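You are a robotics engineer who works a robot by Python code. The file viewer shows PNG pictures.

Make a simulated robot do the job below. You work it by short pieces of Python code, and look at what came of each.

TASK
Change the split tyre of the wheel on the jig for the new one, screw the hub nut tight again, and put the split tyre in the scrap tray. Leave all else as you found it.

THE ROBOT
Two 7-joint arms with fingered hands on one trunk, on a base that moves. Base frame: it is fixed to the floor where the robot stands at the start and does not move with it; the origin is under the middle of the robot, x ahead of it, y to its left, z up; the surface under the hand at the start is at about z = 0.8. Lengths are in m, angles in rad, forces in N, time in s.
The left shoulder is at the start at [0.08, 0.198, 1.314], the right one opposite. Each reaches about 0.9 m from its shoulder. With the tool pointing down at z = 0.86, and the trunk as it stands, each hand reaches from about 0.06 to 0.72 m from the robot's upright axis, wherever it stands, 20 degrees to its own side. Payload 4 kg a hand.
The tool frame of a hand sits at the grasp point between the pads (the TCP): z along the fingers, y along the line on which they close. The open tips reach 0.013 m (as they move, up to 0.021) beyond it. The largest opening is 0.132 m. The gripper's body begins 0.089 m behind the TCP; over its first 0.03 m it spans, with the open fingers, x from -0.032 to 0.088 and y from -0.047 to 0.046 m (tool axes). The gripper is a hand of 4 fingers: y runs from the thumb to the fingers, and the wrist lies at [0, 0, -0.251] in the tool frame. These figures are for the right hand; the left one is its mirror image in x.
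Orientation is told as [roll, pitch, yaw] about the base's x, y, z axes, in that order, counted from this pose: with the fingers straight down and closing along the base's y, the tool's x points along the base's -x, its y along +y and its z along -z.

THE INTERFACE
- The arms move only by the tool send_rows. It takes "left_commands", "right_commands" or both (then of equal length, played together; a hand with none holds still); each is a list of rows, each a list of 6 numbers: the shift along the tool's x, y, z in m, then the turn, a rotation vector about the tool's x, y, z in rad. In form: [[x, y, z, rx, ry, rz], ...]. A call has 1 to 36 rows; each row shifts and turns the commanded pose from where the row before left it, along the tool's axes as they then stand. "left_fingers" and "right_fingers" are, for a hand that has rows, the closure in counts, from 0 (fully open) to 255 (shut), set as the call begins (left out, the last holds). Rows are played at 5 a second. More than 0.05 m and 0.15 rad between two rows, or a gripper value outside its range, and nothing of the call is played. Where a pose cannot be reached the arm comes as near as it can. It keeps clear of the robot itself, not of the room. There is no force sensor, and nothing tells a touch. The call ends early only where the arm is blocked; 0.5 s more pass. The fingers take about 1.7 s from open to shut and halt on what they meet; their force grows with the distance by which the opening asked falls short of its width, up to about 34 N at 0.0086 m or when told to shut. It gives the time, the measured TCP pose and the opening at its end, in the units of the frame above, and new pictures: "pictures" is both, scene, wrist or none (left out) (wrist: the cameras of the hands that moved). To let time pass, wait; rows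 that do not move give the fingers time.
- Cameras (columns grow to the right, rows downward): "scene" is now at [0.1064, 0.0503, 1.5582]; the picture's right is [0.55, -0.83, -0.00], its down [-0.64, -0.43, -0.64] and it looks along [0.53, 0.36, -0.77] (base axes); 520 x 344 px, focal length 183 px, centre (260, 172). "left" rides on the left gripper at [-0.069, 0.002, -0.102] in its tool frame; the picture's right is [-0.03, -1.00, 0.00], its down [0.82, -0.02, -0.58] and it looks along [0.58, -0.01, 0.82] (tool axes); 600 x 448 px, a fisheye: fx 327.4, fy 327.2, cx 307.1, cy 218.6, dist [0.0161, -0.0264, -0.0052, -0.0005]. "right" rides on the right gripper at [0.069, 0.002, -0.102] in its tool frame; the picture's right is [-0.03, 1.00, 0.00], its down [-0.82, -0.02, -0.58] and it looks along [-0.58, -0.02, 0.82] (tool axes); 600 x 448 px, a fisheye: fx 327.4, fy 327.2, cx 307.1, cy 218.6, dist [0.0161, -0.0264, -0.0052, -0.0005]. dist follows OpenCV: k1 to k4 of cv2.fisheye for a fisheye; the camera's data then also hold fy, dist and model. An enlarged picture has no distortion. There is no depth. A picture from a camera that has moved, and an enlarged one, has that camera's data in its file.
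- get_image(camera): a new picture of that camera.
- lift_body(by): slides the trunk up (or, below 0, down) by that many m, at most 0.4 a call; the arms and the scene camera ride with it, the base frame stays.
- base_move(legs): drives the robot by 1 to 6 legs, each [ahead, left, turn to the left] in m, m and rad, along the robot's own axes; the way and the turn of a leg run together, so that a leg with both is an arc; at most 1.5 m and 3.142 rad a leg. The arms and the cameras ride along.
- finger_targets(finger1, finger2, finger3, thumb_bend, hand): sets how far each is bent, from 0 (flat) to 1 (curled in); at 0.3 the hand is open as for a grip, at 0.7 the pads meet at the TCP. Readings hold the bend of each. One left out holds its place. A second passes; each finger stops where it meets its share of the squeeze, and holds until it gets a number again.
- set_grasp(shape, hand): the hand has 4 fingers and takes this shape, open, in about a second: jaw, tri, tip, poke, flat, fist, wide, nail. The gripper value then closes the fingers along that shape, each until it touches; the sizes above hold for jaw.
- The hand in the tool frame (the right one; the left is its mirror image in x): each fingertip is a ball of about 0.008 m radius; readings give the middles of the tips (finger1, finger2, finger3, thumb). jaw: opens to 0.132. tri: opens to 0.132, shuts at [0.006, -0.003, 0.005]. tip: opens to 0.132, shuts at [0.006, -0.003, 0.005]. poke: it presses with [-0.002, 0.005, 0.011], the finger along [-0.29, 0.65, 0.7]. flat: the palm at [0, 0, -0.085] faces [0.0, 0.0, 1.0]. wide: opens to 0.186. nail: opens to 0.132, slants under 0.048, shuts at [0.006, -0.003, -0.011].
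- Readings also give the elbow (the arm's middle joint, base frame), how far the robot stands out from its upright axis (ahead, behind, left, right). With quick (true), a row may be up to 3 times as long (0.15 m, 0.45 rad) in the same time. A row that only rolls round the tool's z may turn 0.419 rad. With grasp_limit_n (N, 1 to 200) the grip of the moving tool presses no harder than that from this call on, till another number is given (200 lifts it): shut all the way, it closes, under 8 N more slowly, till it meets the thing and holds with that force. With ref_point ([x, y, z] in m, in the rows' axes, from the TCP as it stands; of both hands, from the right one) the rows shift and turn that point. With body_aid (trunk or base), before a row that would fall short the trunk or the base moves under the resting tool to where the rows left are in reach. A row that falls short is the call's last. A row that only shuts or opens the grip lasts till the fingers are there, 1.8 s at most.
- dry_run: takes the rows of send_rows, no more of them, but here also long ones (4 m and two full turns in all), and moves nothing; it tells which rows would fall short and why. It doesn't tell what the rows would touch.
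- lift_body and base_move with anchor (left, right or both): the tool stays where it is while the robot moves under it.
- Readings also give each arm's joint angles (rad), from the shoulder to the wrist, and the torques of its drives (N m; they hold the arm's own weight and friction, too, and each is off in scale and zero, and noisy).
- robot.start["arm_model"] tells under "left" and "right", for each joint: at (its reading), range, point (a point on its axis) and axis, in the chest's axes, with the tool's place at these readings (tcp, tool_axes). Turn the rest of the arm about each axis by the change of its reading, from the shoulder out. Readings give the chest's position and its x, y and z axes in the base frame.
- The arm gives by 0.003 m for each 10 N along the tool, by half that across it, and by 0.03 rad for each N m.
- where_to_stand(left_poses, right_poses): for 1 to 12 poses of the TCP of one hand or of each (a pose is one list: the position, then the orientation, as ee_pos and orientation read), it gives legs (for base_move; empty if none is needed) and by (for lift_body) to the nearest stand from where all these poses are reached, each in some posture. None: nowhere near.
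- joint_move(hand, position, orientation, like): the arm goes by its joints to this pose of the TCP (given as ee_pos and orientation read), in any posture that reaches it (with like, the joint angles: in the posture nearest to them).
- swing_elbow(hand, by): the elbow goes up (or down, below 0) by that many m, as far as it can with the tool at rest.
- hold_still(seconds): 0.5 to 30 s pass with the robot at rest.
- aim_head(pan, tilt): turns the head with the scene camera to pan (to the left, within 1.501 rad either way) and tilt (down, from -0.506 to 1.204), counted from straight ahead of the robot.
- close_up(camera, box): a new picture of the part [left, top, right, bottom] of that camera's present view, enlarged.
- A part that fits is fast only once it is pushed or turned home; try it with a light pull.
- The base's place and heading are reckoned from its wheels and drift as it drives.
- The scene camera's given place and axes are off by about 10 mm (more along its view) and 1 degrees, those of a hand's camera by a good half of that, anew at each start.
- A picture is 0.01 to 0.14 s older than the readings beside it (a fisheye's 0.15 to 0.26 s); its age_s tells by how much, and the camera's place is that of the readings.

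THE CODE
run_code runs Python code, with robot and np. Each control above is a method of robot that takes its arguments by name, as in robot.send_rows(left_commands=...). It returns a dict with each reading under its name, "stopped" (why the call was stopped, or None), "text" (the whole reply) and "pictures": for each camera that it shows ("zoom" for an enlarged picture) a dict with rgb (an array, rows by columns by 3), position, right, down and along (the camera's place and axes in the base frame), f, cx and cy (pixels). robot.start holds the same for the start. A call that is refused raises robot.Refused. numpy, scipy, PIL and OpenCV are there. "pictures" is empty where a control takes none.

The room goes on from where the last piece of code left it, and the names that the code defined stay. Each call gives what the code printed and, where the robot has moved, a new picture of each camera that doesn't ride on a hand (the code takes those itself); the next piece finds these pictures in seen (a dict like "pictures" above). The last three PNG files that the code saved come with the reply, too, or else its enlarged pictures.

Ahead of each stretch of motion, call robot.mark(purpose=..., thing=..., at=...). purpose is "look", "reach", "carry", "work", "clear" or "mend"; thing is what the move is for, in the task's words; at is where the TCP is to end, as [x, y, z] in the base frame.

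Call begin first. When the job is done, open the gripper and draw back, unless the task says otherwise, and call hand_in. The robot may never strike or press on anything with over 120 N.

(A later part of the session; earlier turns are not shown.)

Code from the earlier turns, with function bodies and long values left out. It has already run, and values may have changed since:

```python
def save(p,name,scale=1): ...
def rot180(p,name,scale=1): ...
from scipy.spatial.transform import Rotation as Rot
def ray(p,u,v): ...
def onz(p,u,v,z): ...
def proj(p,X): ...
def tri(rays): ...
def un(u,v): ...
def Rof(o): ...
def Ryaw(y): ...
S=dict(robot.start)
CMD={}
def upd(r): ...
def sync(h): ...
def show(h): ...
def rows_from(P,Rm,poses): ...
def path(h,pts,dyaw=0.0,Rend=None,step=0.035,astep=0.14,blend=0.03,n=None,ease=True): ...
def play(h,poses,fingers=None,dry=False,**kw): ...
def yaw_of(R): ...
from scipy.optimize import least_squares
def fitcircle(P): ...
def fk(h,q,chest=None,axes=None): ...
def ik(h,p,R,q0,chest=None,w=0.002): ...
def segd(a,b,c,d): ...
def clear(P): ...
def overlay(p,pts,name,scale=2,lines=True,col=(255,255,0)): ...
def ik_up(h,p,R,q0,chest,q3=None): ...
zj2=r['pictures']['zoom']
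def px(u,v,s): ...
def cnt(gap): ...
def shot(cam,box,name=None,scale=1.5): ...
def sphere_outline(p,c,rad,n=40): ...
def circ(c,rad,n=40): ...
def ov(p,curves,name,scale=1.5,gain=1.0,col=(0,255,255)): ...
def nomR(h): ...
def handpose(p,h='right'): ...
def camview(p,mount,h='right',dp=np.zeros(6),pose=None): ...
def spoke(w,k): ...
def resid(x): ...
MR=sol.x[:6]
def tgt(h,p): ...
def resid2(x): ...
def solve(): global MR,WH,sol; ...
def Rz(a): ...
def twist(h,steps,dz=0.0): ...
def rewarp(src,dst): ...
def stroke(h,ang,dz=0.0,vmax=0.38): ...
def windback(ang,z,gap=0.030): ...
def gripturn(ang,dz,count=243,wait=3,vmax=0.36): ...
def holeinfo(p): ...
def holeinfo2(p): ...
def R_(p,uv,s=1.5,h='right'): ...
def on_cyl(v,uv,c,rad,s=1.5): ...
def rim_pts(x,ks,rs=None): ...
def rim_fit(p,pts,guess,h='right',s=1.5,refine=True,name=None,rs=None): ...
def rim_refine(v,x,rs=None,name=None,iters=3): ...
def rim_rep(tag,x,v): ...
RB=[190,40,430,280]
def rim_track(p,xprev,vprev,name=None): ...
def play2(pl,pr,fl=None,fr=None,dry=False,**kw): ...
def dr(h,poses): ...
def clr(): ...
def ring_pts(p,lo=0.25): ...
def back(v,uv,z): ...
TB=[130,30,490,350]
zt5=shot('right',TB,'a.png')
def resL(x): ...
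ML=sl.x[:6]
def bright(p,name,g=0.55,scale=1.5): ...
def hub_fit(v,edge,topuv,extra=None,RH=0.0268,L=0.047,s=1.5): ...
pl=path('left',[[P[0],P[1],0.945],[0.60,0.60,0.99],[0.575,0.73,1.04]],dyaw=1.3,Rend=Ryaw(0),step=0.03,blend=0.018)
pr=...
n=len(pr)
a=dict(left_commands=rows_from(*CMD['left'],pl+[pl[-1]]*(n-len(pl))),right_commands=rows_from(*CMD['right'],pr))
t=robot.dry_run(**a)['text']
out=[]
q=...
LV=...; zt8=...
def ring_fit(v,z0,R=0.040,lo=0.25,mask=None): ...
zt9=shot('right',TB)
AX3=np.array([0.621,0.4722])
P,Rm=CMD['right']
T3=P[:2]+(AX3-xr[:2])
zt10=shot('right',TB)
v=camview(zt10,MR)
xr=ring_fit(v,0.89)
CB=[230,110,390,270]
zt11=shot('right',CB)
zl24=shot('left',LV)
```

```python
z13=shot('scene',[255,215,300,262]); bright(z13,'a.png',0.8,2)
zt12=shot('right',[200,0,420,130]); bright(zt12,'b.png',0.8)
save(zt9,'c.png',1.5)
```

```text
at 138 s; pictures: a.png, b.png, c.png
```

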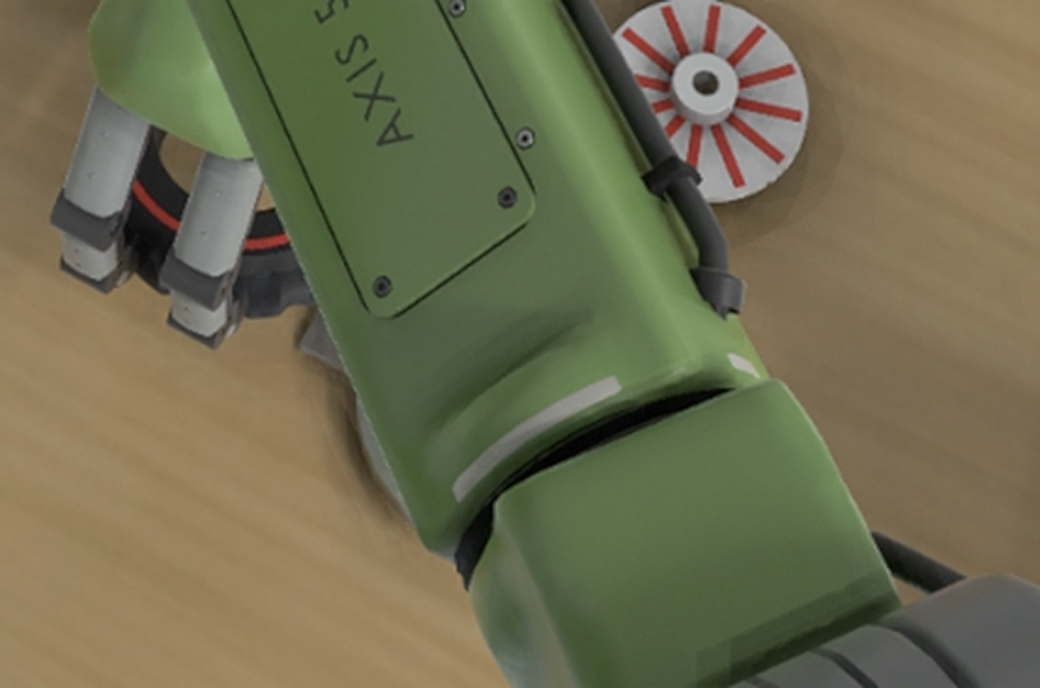

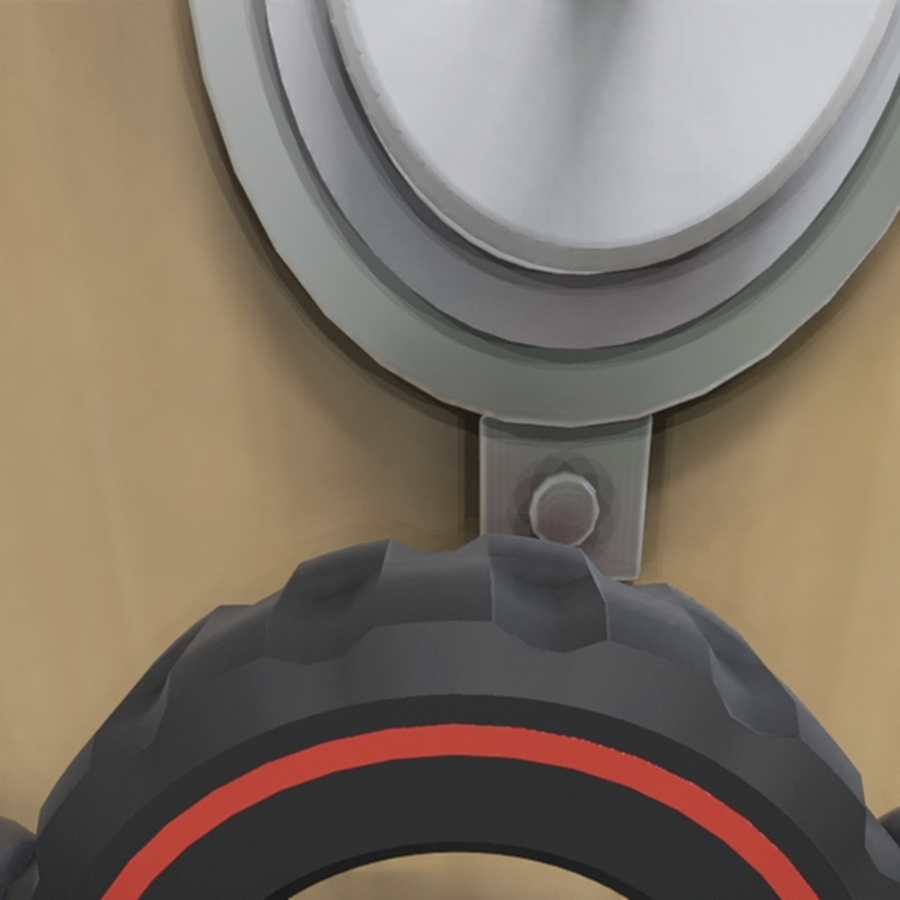

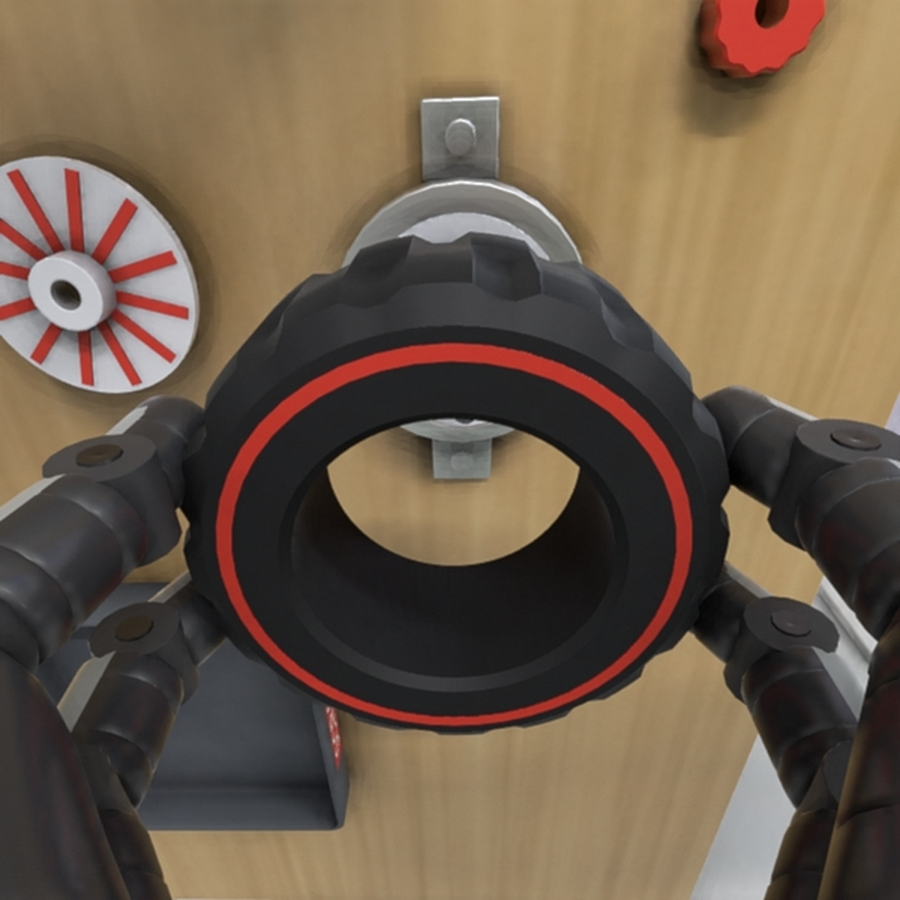

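```python
robot.mark(purpose='mend',thing='new tyre',at=[0.620,0.472,0.877])
P,Rm=CMD['right']; T3=np.array([0.6182,0.4701])
ps=path('right',[np.r_[P[:2],0.932],np.r_[T3,0.932],np.r_[T3,0.877]],step=0.02,blend=0.018)
play('right',ps); show('right')
zt11=shot('right',[220,100,400,280]); bright(zt11,'a.png',0.6)
zl24=shot('left',LV); bright(zl24,'b.png',0.7)
v=camview(zt11,MR); TYT=np.array([-0.0002,-0.0017,-0.0129]); ctr=v['e']+v['Rt']@TYT; print(ctr)
print(proj(v,[[ctr[0],ctr[1],0.883],[ctr[0],ctr[1],0.836]])*1.5)
```

```text
right t 140.9 stop None pos [0.6208, 0.4721, 0.8771] ori [0.0, 0.003, 1.662] gap 0.0855
   q [-0.843, 0.042, 0.646, 0.929, 2.492, 1.976, 0.11] tau [1.36, 16.11, 7.12, 4.36, -0.21, 0.01, 0.52] bend [0.45, 0.44, 0.43, 0.45]
   tips [[0.0178, 0.0487, 0.0055], [-0.0178, 0.0505, 0.0062], [-0.0169, -0.0525, 0.0051], [0.0191, -0.053, 0.0058]] elbow [0.4144, 0.2402, 1.1517] chest [0.2433, 0.332, 1.4252]
[0.6227 0.4719 0.8903]
[[461.6228 633.1707]
 [463.0253 363.1919]]
at 141 s; pictures: scene, a.png, b.png
```

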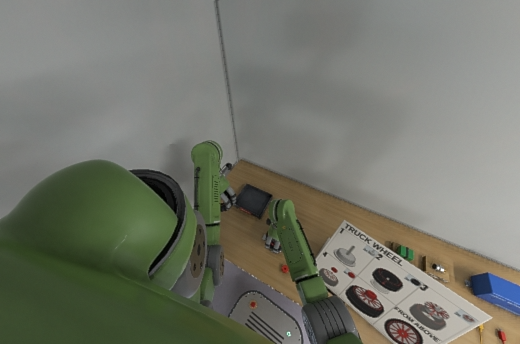

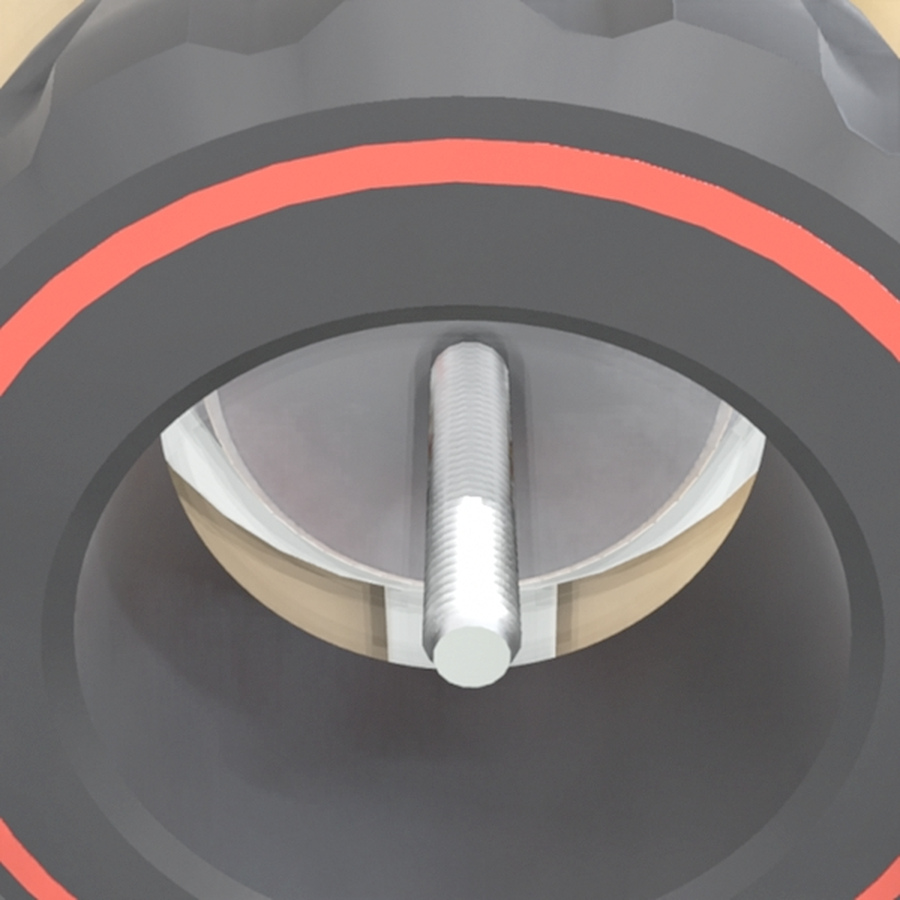

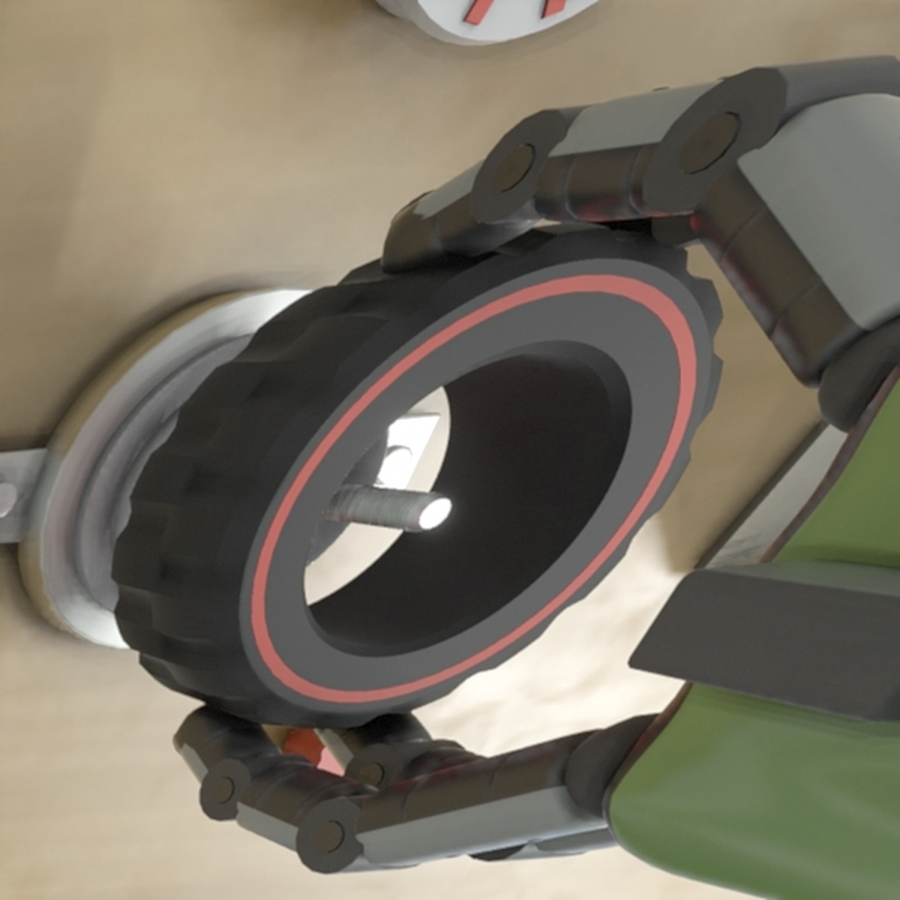

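```python
vL=camview(zl24,ML,'left')
pts=[(259,610),(275,540),(330,450),(410,368),(500,308),(590,283),(660,300),(688,370),(665,470),(590,570),(490,650),(400,690),(330,694),(280,670)]
def circ_fit3(v,pts,x0,R,s=1.5,level=True):
    E=np.array([px(*u,s) for u in pts])
    def f(x): Q=back(v,E,x[2]); return (np.linalg.norm(Q[:,:2]-x[:2],axis=1)-R)*1e3
    return least_squares(f,x0,x_scale=1e-3).x
cL=circ_fit3(vL,pts,ctr,0.040); print('left ring',cL,'right',ctr)
# express the stud-top rays relative to the ring centre as each camera sees it
oR,dR=ray(v,*px(472,656,1.5)); oL,dL=ray(vL,*px(435,512,1.5))
cL2=np.r_[fitcircle(back(vL,np.array([px(*u,1.5) for u in pts]),ctr[2]))[0],ctr[2]]
print(tri([(oR-ctr,dR),(oL-cL2,dL)]),tri([(oR-ctr,dR),(oL-cL,dL)]))
e11=[(222,400),(240,455),(275,503),(330,548),(400,578),(540,575),(600,550),(660,505),(700,450),(718,405)]
print('hub top (right cam)',circ_fit3(v,e11,[0.621,0.472,0.836],0.0268)-ctr, [ (z,fitcircle(back(v,np.array([px(*u,1.5) for u in e11]),z))) for z in (0.836,0.839)])
```

```text
left ring [0.6216 0.47   0.8876] right [0.6227 0.4719 0.8903]
(array([-0.0007,  0.0008, -0.0056]), [np.float64(0.00018291284018743815), np.float64(0.00018291284018744124)]) (array([-0.0007,  0.0008, -0.0056]), [np.float64(0.0001828598287386819), np.float64(0.00018285982873867722)])
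hub top (right cam) [-0.0008  0.0033 -0.0581] [(0.836, (array([0.6221, 0.4734]), np.float64(0.02611793656753912), np.float64(0.00011727384491196818))), (0.839, (array([0.6222, 0.4719]), np.float64(0.025569291059545553), np.float64(0.00011481033604902413)))]
at 141 s; pictures: none, as the robot has not moved
```

```python
robot.mark(purpose='carry',thing='new tyre',at=[0.620,0.473,0.846])
P,Rm=CMD['right']; T4=P[:2]+[-0.0006,0.0008]
play('right',[(np.r_[T4,z],Rm) for z in (0.874,0.870,0.866,0.862,0.858,0.855)]); show('right')
zt13=shot('right',[220,100,400,280]); bright(zt13,'a.png',0.6)
zl25=shot('left',LV); bright(zl25,'b.png',0.7)
```

```text
right t 142.7 stop None pos [0.6191, 0.4731, 0.8557] ori [-0.002, 0.003, 1.661] gap 0.0855
   q [-0.85, 0.07, 0.585, 0.906, 2.532, 1.892, 0.161] tau [0.72, 15.45, 6.84, 3.63, 0.33, 0.49, 0.49] bend [0.45, 0.44, 0.43, 0.44]
   tips [[0.018, 0.049, 0.0052], [-0.0178, 0.0505, 0.0062], [-0.0169, -0.0525, 0.0051], [0.0191, -0.053, 0.0058]] elbow [0.4181, 0.2418, 1.1469] chest [0.2438, 0.3322, 1.4252]
at 143 s; pictures: scene, a.png, b.png
```

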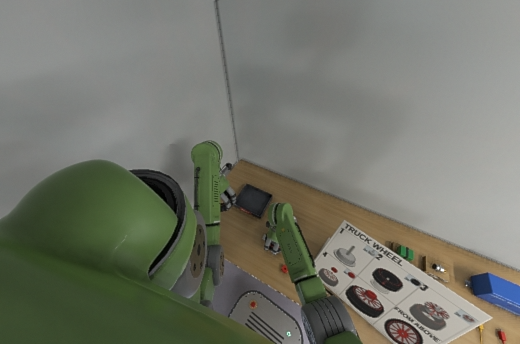

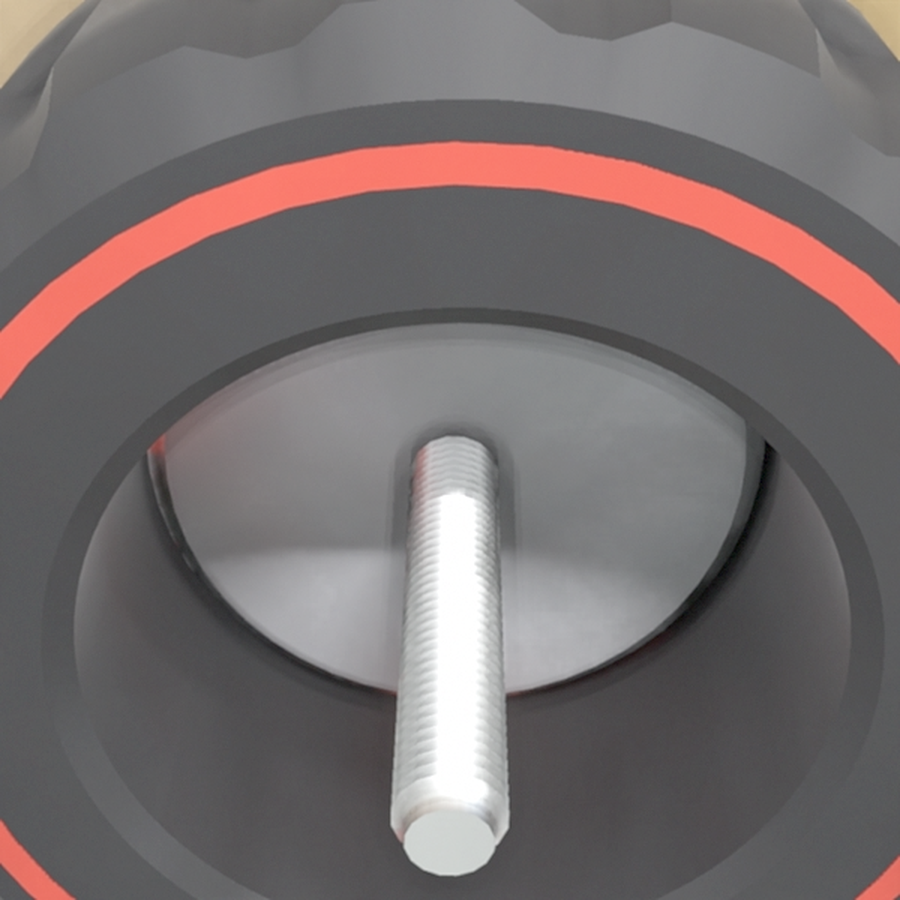

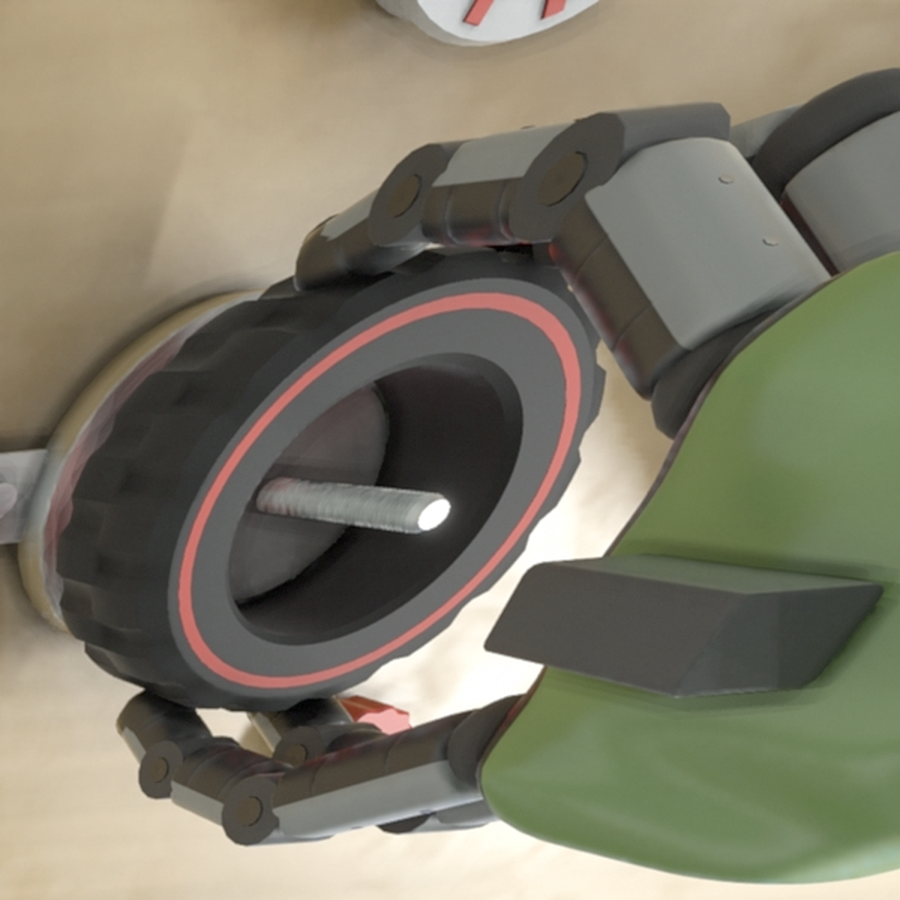

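```python
P,Rm=CMD['right']; T4=P[:2]+[0.0006,-0.0002]
play('right',[(np.r_[T4,z],Rm) for z in (0.852,0.849,0.8465,0.8448,0.8442)]); show('right')
zt14=shot('right',TB); bright(zt14,'a.png',0.7); v=camview(zt14,MR); print(v['e']+v['Rt']@TYT)
zl26=shot('left',LV); bright(zl26,'b.png',0.7)
```

```text
right t 144.2 stop None pos [0.619, 0.4712, 0.8461] ori [-0.001, 0.001, 1.66] gap 0.0856
   q [-0.845, 0.094, 0.552, 0.885, 2.553, 1.852, 0.175] tau [1.73, 15.09, 5.97, 3.97, -0.16, -0.47, 0.45] bend [0.45, 0.44, 0.43, 0.44]
   tips [[0.018, 0.049, 0.0052], [-0.0185, 0.0509, 0.0062], [-0.0169, -0.0525, 0.0051], [0.0191, -0.053, 0.0058]] elbow [0.4179, 0.2436, 1.1458] chest [0.2422, 0.3329, 1.4259]
[0.6219 0.4721 0.8592]
at 144 s; pictures: scene, a.png, b.png
```

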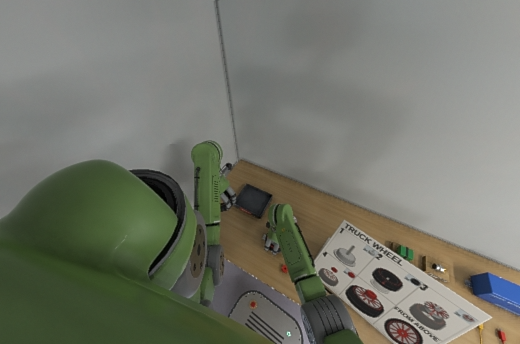

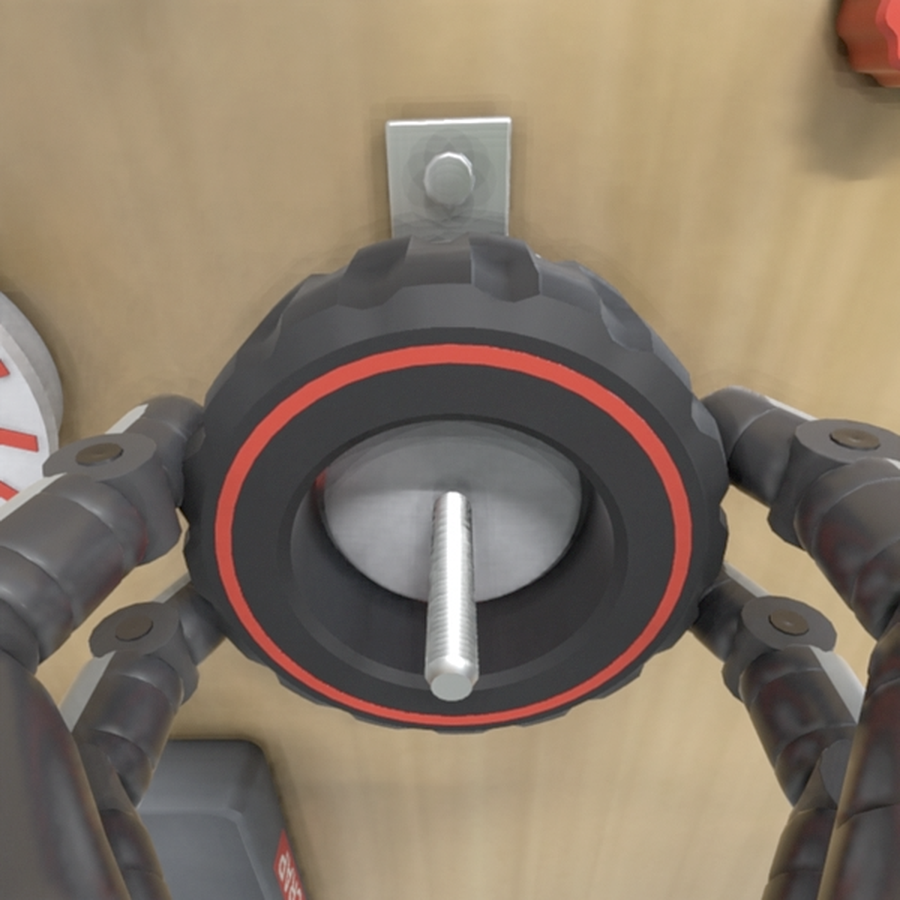

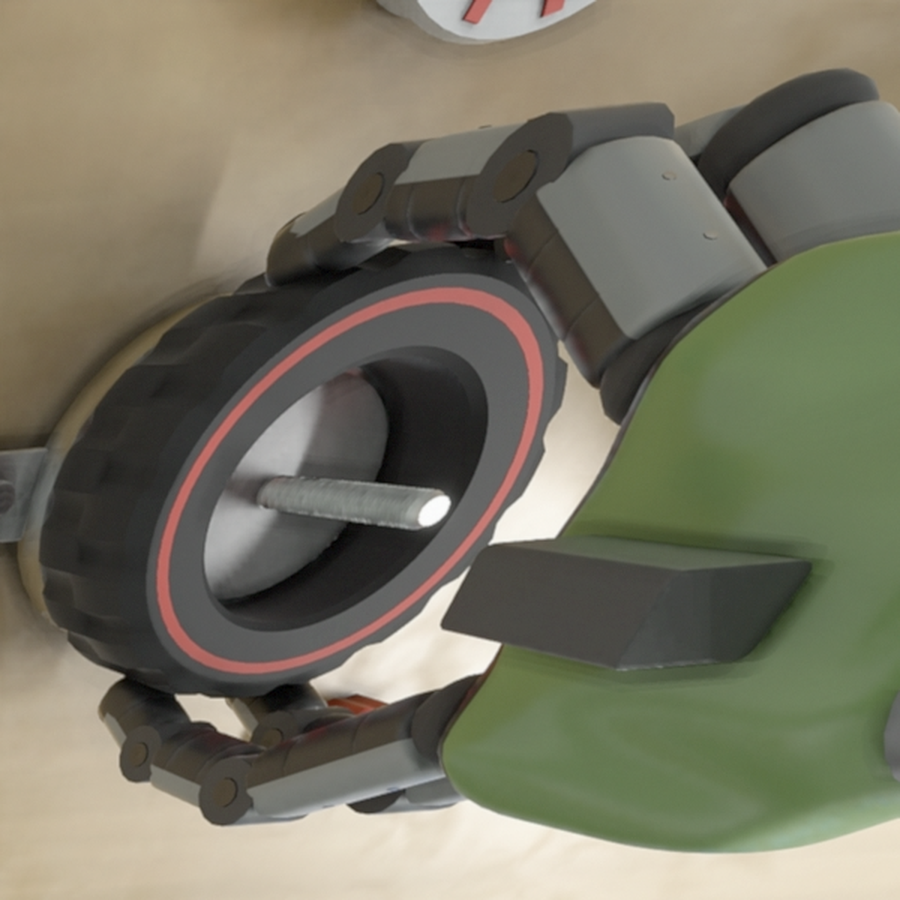

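```python
robot.mark(purpose='clear',thing='new tyre',at=[0.62,0.472,0.915])
P,Rm=CMD['right']
play('right',[(P+[0,0,z],Rm) for z in (0.001,0.001,0.005,0.018,0.04,0.06,0.072)],fingers=cnt(0.116))
zt15=shot('right',[170,20,450,300]); bright(zt15,'a.png',0.7)
v=camview(zt15,MR); bias=v['e']-CMD['right'][0]; print('bias',bias)
xq,vq=rim_fit(zt9,[(14,172),(72,170),(134,203),(173,258),(189,313),(172,360),(138,383),(87,385),(35,361)],[0,0,0.8245],refine=False); rim_rep('rim',xq,vq)
RIMC=np.array([0.7456,0.4648]); Rr=Ryaw(3.75)
T5=RIMC-0.0182*Rr[:2,0]-np.array([0.002,0.0015])
ps=path('right',[np.r_[T5,0.915],np.r_[T5,0.852]],dyaw=3.75-1.66,Rend=Rr,step=0.02,blend=0.04)
t=robot.dry_run(right_commands=rows_from(*CMD['right'],ps+[(np.r_[T5,0.836],Rr)]))['text']; print(t)
if t.startswith('every'):
    robot.mark(purpose='reach',thing='outer rim',at=[0.731,0.454,0.838])
    play('right',ps,fingers=cnt(0.036)); show('right'); print(clr())
    zb11=shot('right',RB,'b.png')
```

```text
bias [ 0.0016  0.0001 -0.0009]
rim centre [0.747  0.4662 0.824 ] axis lean(deg) [-0.5634 -0.3865] ph 19.6 | in tool [ 0.0204 -0.122   0.1115] [0.3497 0.5428] hand [0.6236 0.4756 0.9354]
every row is in reach
right fingertips at the last pose, as now bent (base frame): [[0.782, 0.411, 0.83], [0.753, 0.39, 0.83], [0.678, 0.498, 0.831], [0.708, 0.519, 0.831]]
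right t 149.9 stop None pos [0.7305, 0.4539, 0.8504] ori [0.005, -0.002, -2.537] gap 0.0361
   q [-0.661, 0.433, 0.485, 0.44, 2.653, 1.623, -1.993] tau [2.4, 21.27, 7.52, 4.37, -0.09, 0.05, 0.53] bend [0.59, 0.59, 0.59, 0.59]
   tips [[0.0183, 0.0267, 0.0051], [-0.0182, 0.0262, 0.005], [-0.0176, -0.0256, 0.0043], [0.0172, -0.0259, 0.0045]] elbow [0.4995, 0.2745, 1.2042] chest [0.244, 0.3321, 1.4286]
0.145
at 150 s; pictures: scene, a.png, b.png
```

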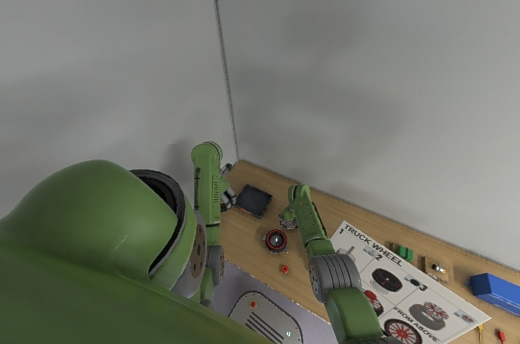

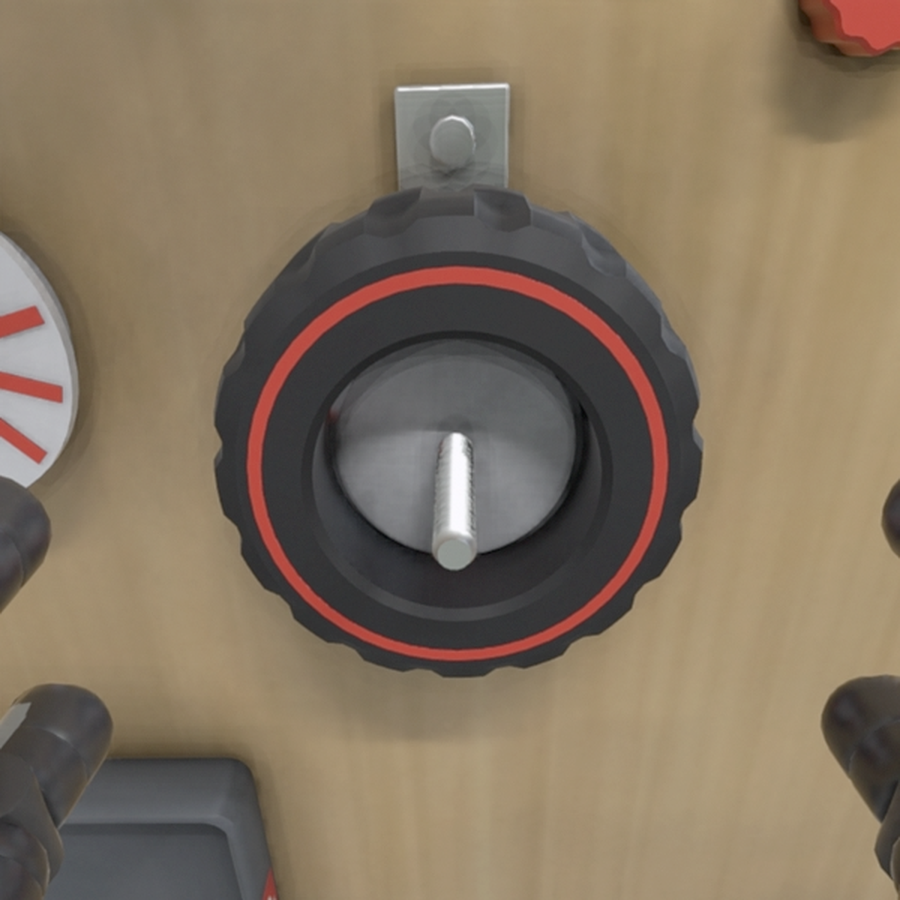

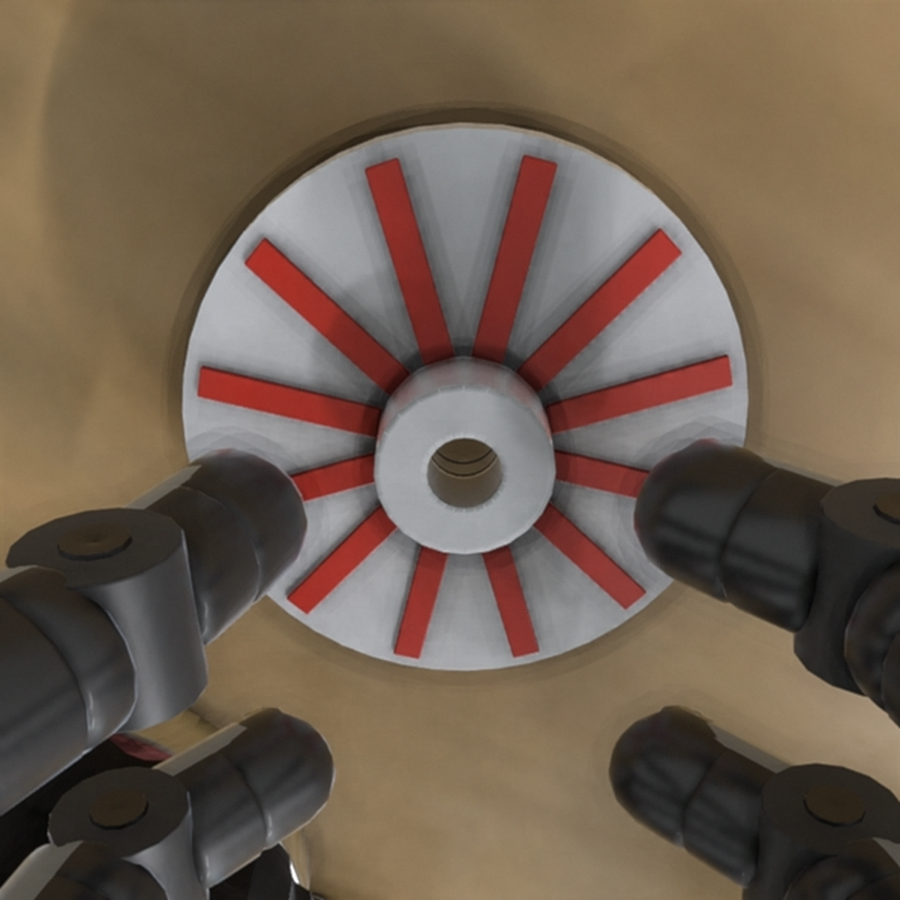

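```python
x13,v13=rim_fit(zb11,[(382,164),(540,159),(672,241),(729,370),(636,600),(525,654),(407,655),(297,604),(199,381),(254,250)],[0,0,0.8245]); rim_rep('zb11',x13,v13)
off=v13['Rt'].T@(x13[:3]-v13['e'])
P,Rm=CMD['right']; d=Rm@np.array([off[0]-0.0183,off[1],off[2]-0.0128]); print(d)
assert np.linalg.norm(d[:2])<0.005 and -0.018<d[2]<-0.008
play('right',[(P+d*[f,f,g],Rm) for f,g in ((0.5,0.25),(1,0.55),(1,0.85),(1,1))]); show('right')
zb12=shot('right',RB); v14=camview(zb12,MR); x14=rim_refine(v14,x13,name='a.png',iters=6); rim_rep('zb12',x14,v14)
```

```text
zb11 centre [0.7454 0.4651 0.8242] axis lean(deg) [-0.1316 -0.2348] ph 19.7 | in tool [ 0.018  -0.0006  0.0268] [-0.3721  0.2934] hand [0.7309 0.4545 0.851 ]
[-0.0006  0.0003 -0.014 ]
right t 151.2 stop None pos [0.7306, 0.4544, 0.8385] ori [0.005, 0.0, -2.539] gap 0.0358
   q [-0.661, 0.473, 0.421, 0.421, 2.676, 1.566, -1.967] tau [1.31, 18.71, 6.21, 3.89, -0.08, 0.17, 0.54] bend [0.59, 0.59, 0.59, 0.59]
   tips [[0.0183, 0.0267, 0.0051], [-0.0182, 0.0262, 0.005], [-0.0176, -0.0256, 0.0043], [0.0172, -0.0259, 0.0045]] elbow [0.5049, 0.2793, 1.2034] chest [0.2436, 0.3319, 1.4286]
zb12 centre [0.7448 0.4654 0.8245] axis lean(deg) [-0.0933 -0.303 ] ph 19.7 | in tool [ 0.0176 -0.0009  0.0137] [-0.2473  0.3942] hand [0.7308 0.4547 0.8382]
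at 151 s; pictures: scene, a.png
```

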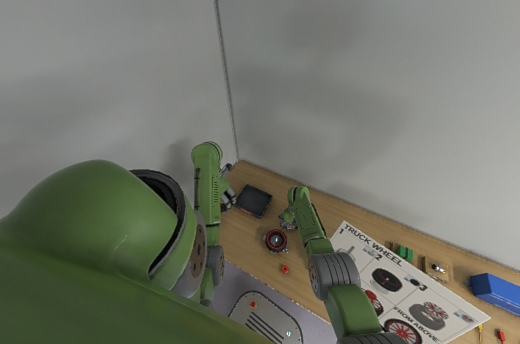

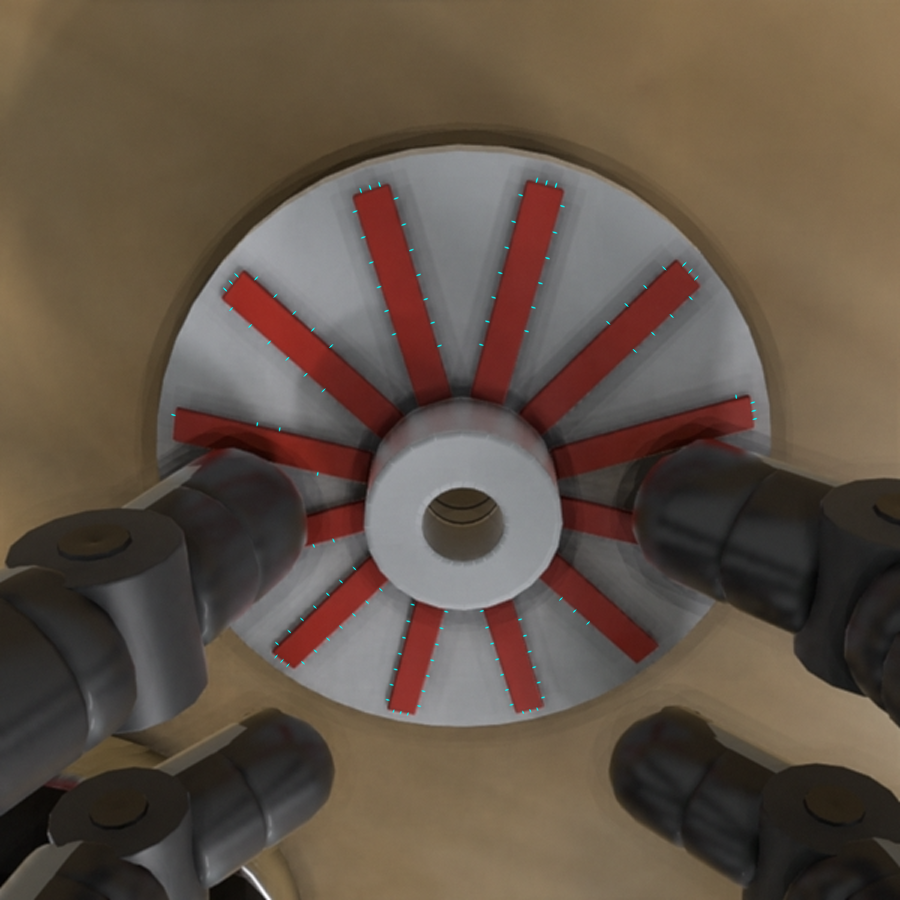

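```python
P,Rm=CMD['right']; P2=P+Rm@np.array([-0.0009,-0.0007,-0.0005])
play('right',[(P2,Rm)]*4,fingers=cnt(0.0135)); show('right')
zb13=shot('right',RB); v15=camview(zb13,MR); save(zb13,'a.png',1.5)
robot.mark(purpose='carry',thing='outer rim',at=[0.73,0.454,0.87])
play('right',[(P2+[0,0,z],Rm) for z in (0.003,0.009,0.018,0.028,0.034)]); show('right')
zb14=shot('right',RB,'b.png')
```

```text
right t 152.6 stop None pos [0.729, 0.4536, 0.8382] ori [0.005, -0.002, -2.539] gap 0.0116
   q [-0.663, 0.463, 0.431, 0.426, 2.674, 1.573, -1.969] tau [2.08, 22.06, 6.51, 4.31, -0.22, 0.01, 0.48] bend [0.72, 0.71, 0.71, 0.67]
   tips [[0.0178, 0.0046, 0.0011], [-0.0184, 0.0068, 0.0023], [-0.018, -0.006, 0.0013], [0.018, -0.009, 0.0019]] elbow [0.5025, 0.2746, 1.2017] chest [0.244, 0.3321, 1.4286]
right t 154.1 stop None pos [0.7274, 0.4538, 0.8718] ori [0.005, -0.002, -2.539] gap 0.0127
   q [-0.665, 0.368, 0.583, 0.478, 2.615, 1.714, -2.026] tau [1.09, 22.01, 6.76, 3.92, -0.13, -0.06, 0.56] bend [0.66, 0.66, 0.66, 0.66]
   tips [[0.0182, 0.0136, 0.0051], [-0.0187, 0.0148, 0.005], [-0.0177, -0.0135, 0.0058], [0.0183, -0.014, 0.0046]] elbow [0.4943, 0.27, 1.2025] chest [0.2439, 0.332, 1.4286]
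at 154 s; pictures: scene, a.png, b.png
```

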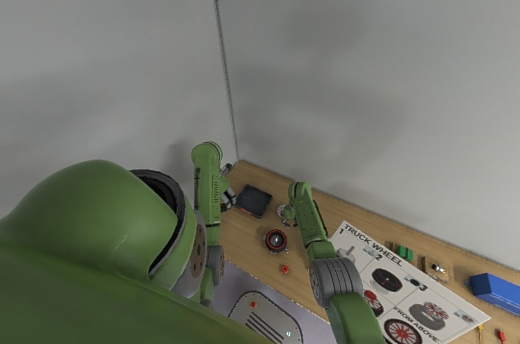

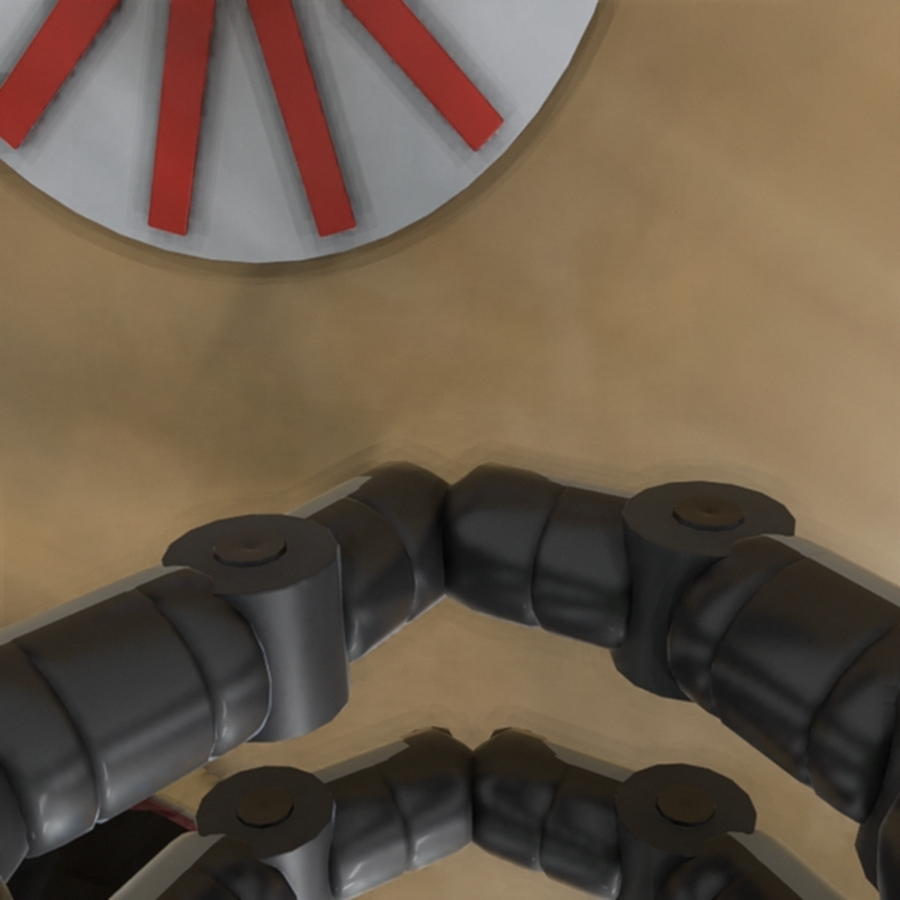

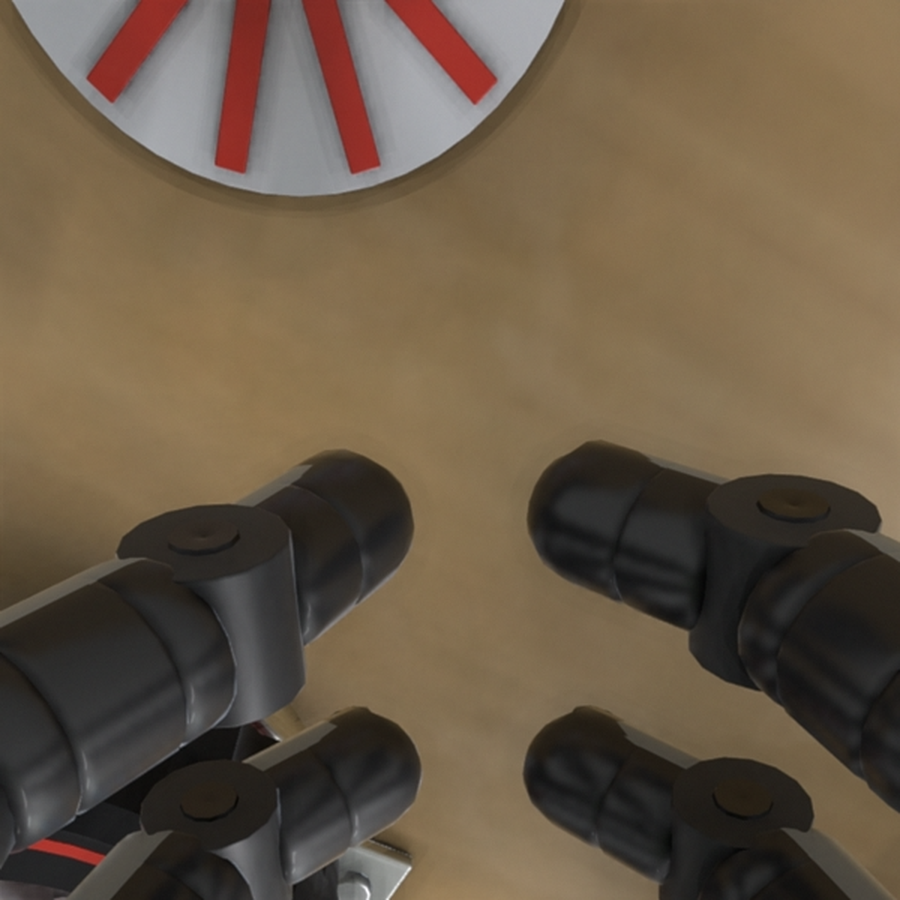

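```python
z14=shot('scene',[262,195,312,245],'a.png',2)
zb15=shot('right',[140,0,380,150],'b.png')
zl27=shot('left',[400,0,600,120],'c.png')
v=camview(zb14,MR); Q=[onz(v,*px(a,b,1.5),0.8245) for a,b in [(100,91),(230,170),(366,170),(487,93)]]; print(Q,fitcircle(Q))
```

```text
[array([0.7491, 0.5234, 0.8245]), array([0.75  , 0.5058, 0.8245]), array([0.7597, 0.4912, 0.8245]), array([0.7754, 0.4831, 0.8245])] (array([0.7824, 0.5164]), np.float64(0.034018269903645454), np.float64(3.953795186200293e-05))
at 154 s; pictures: a.png, b.png, c.png
```

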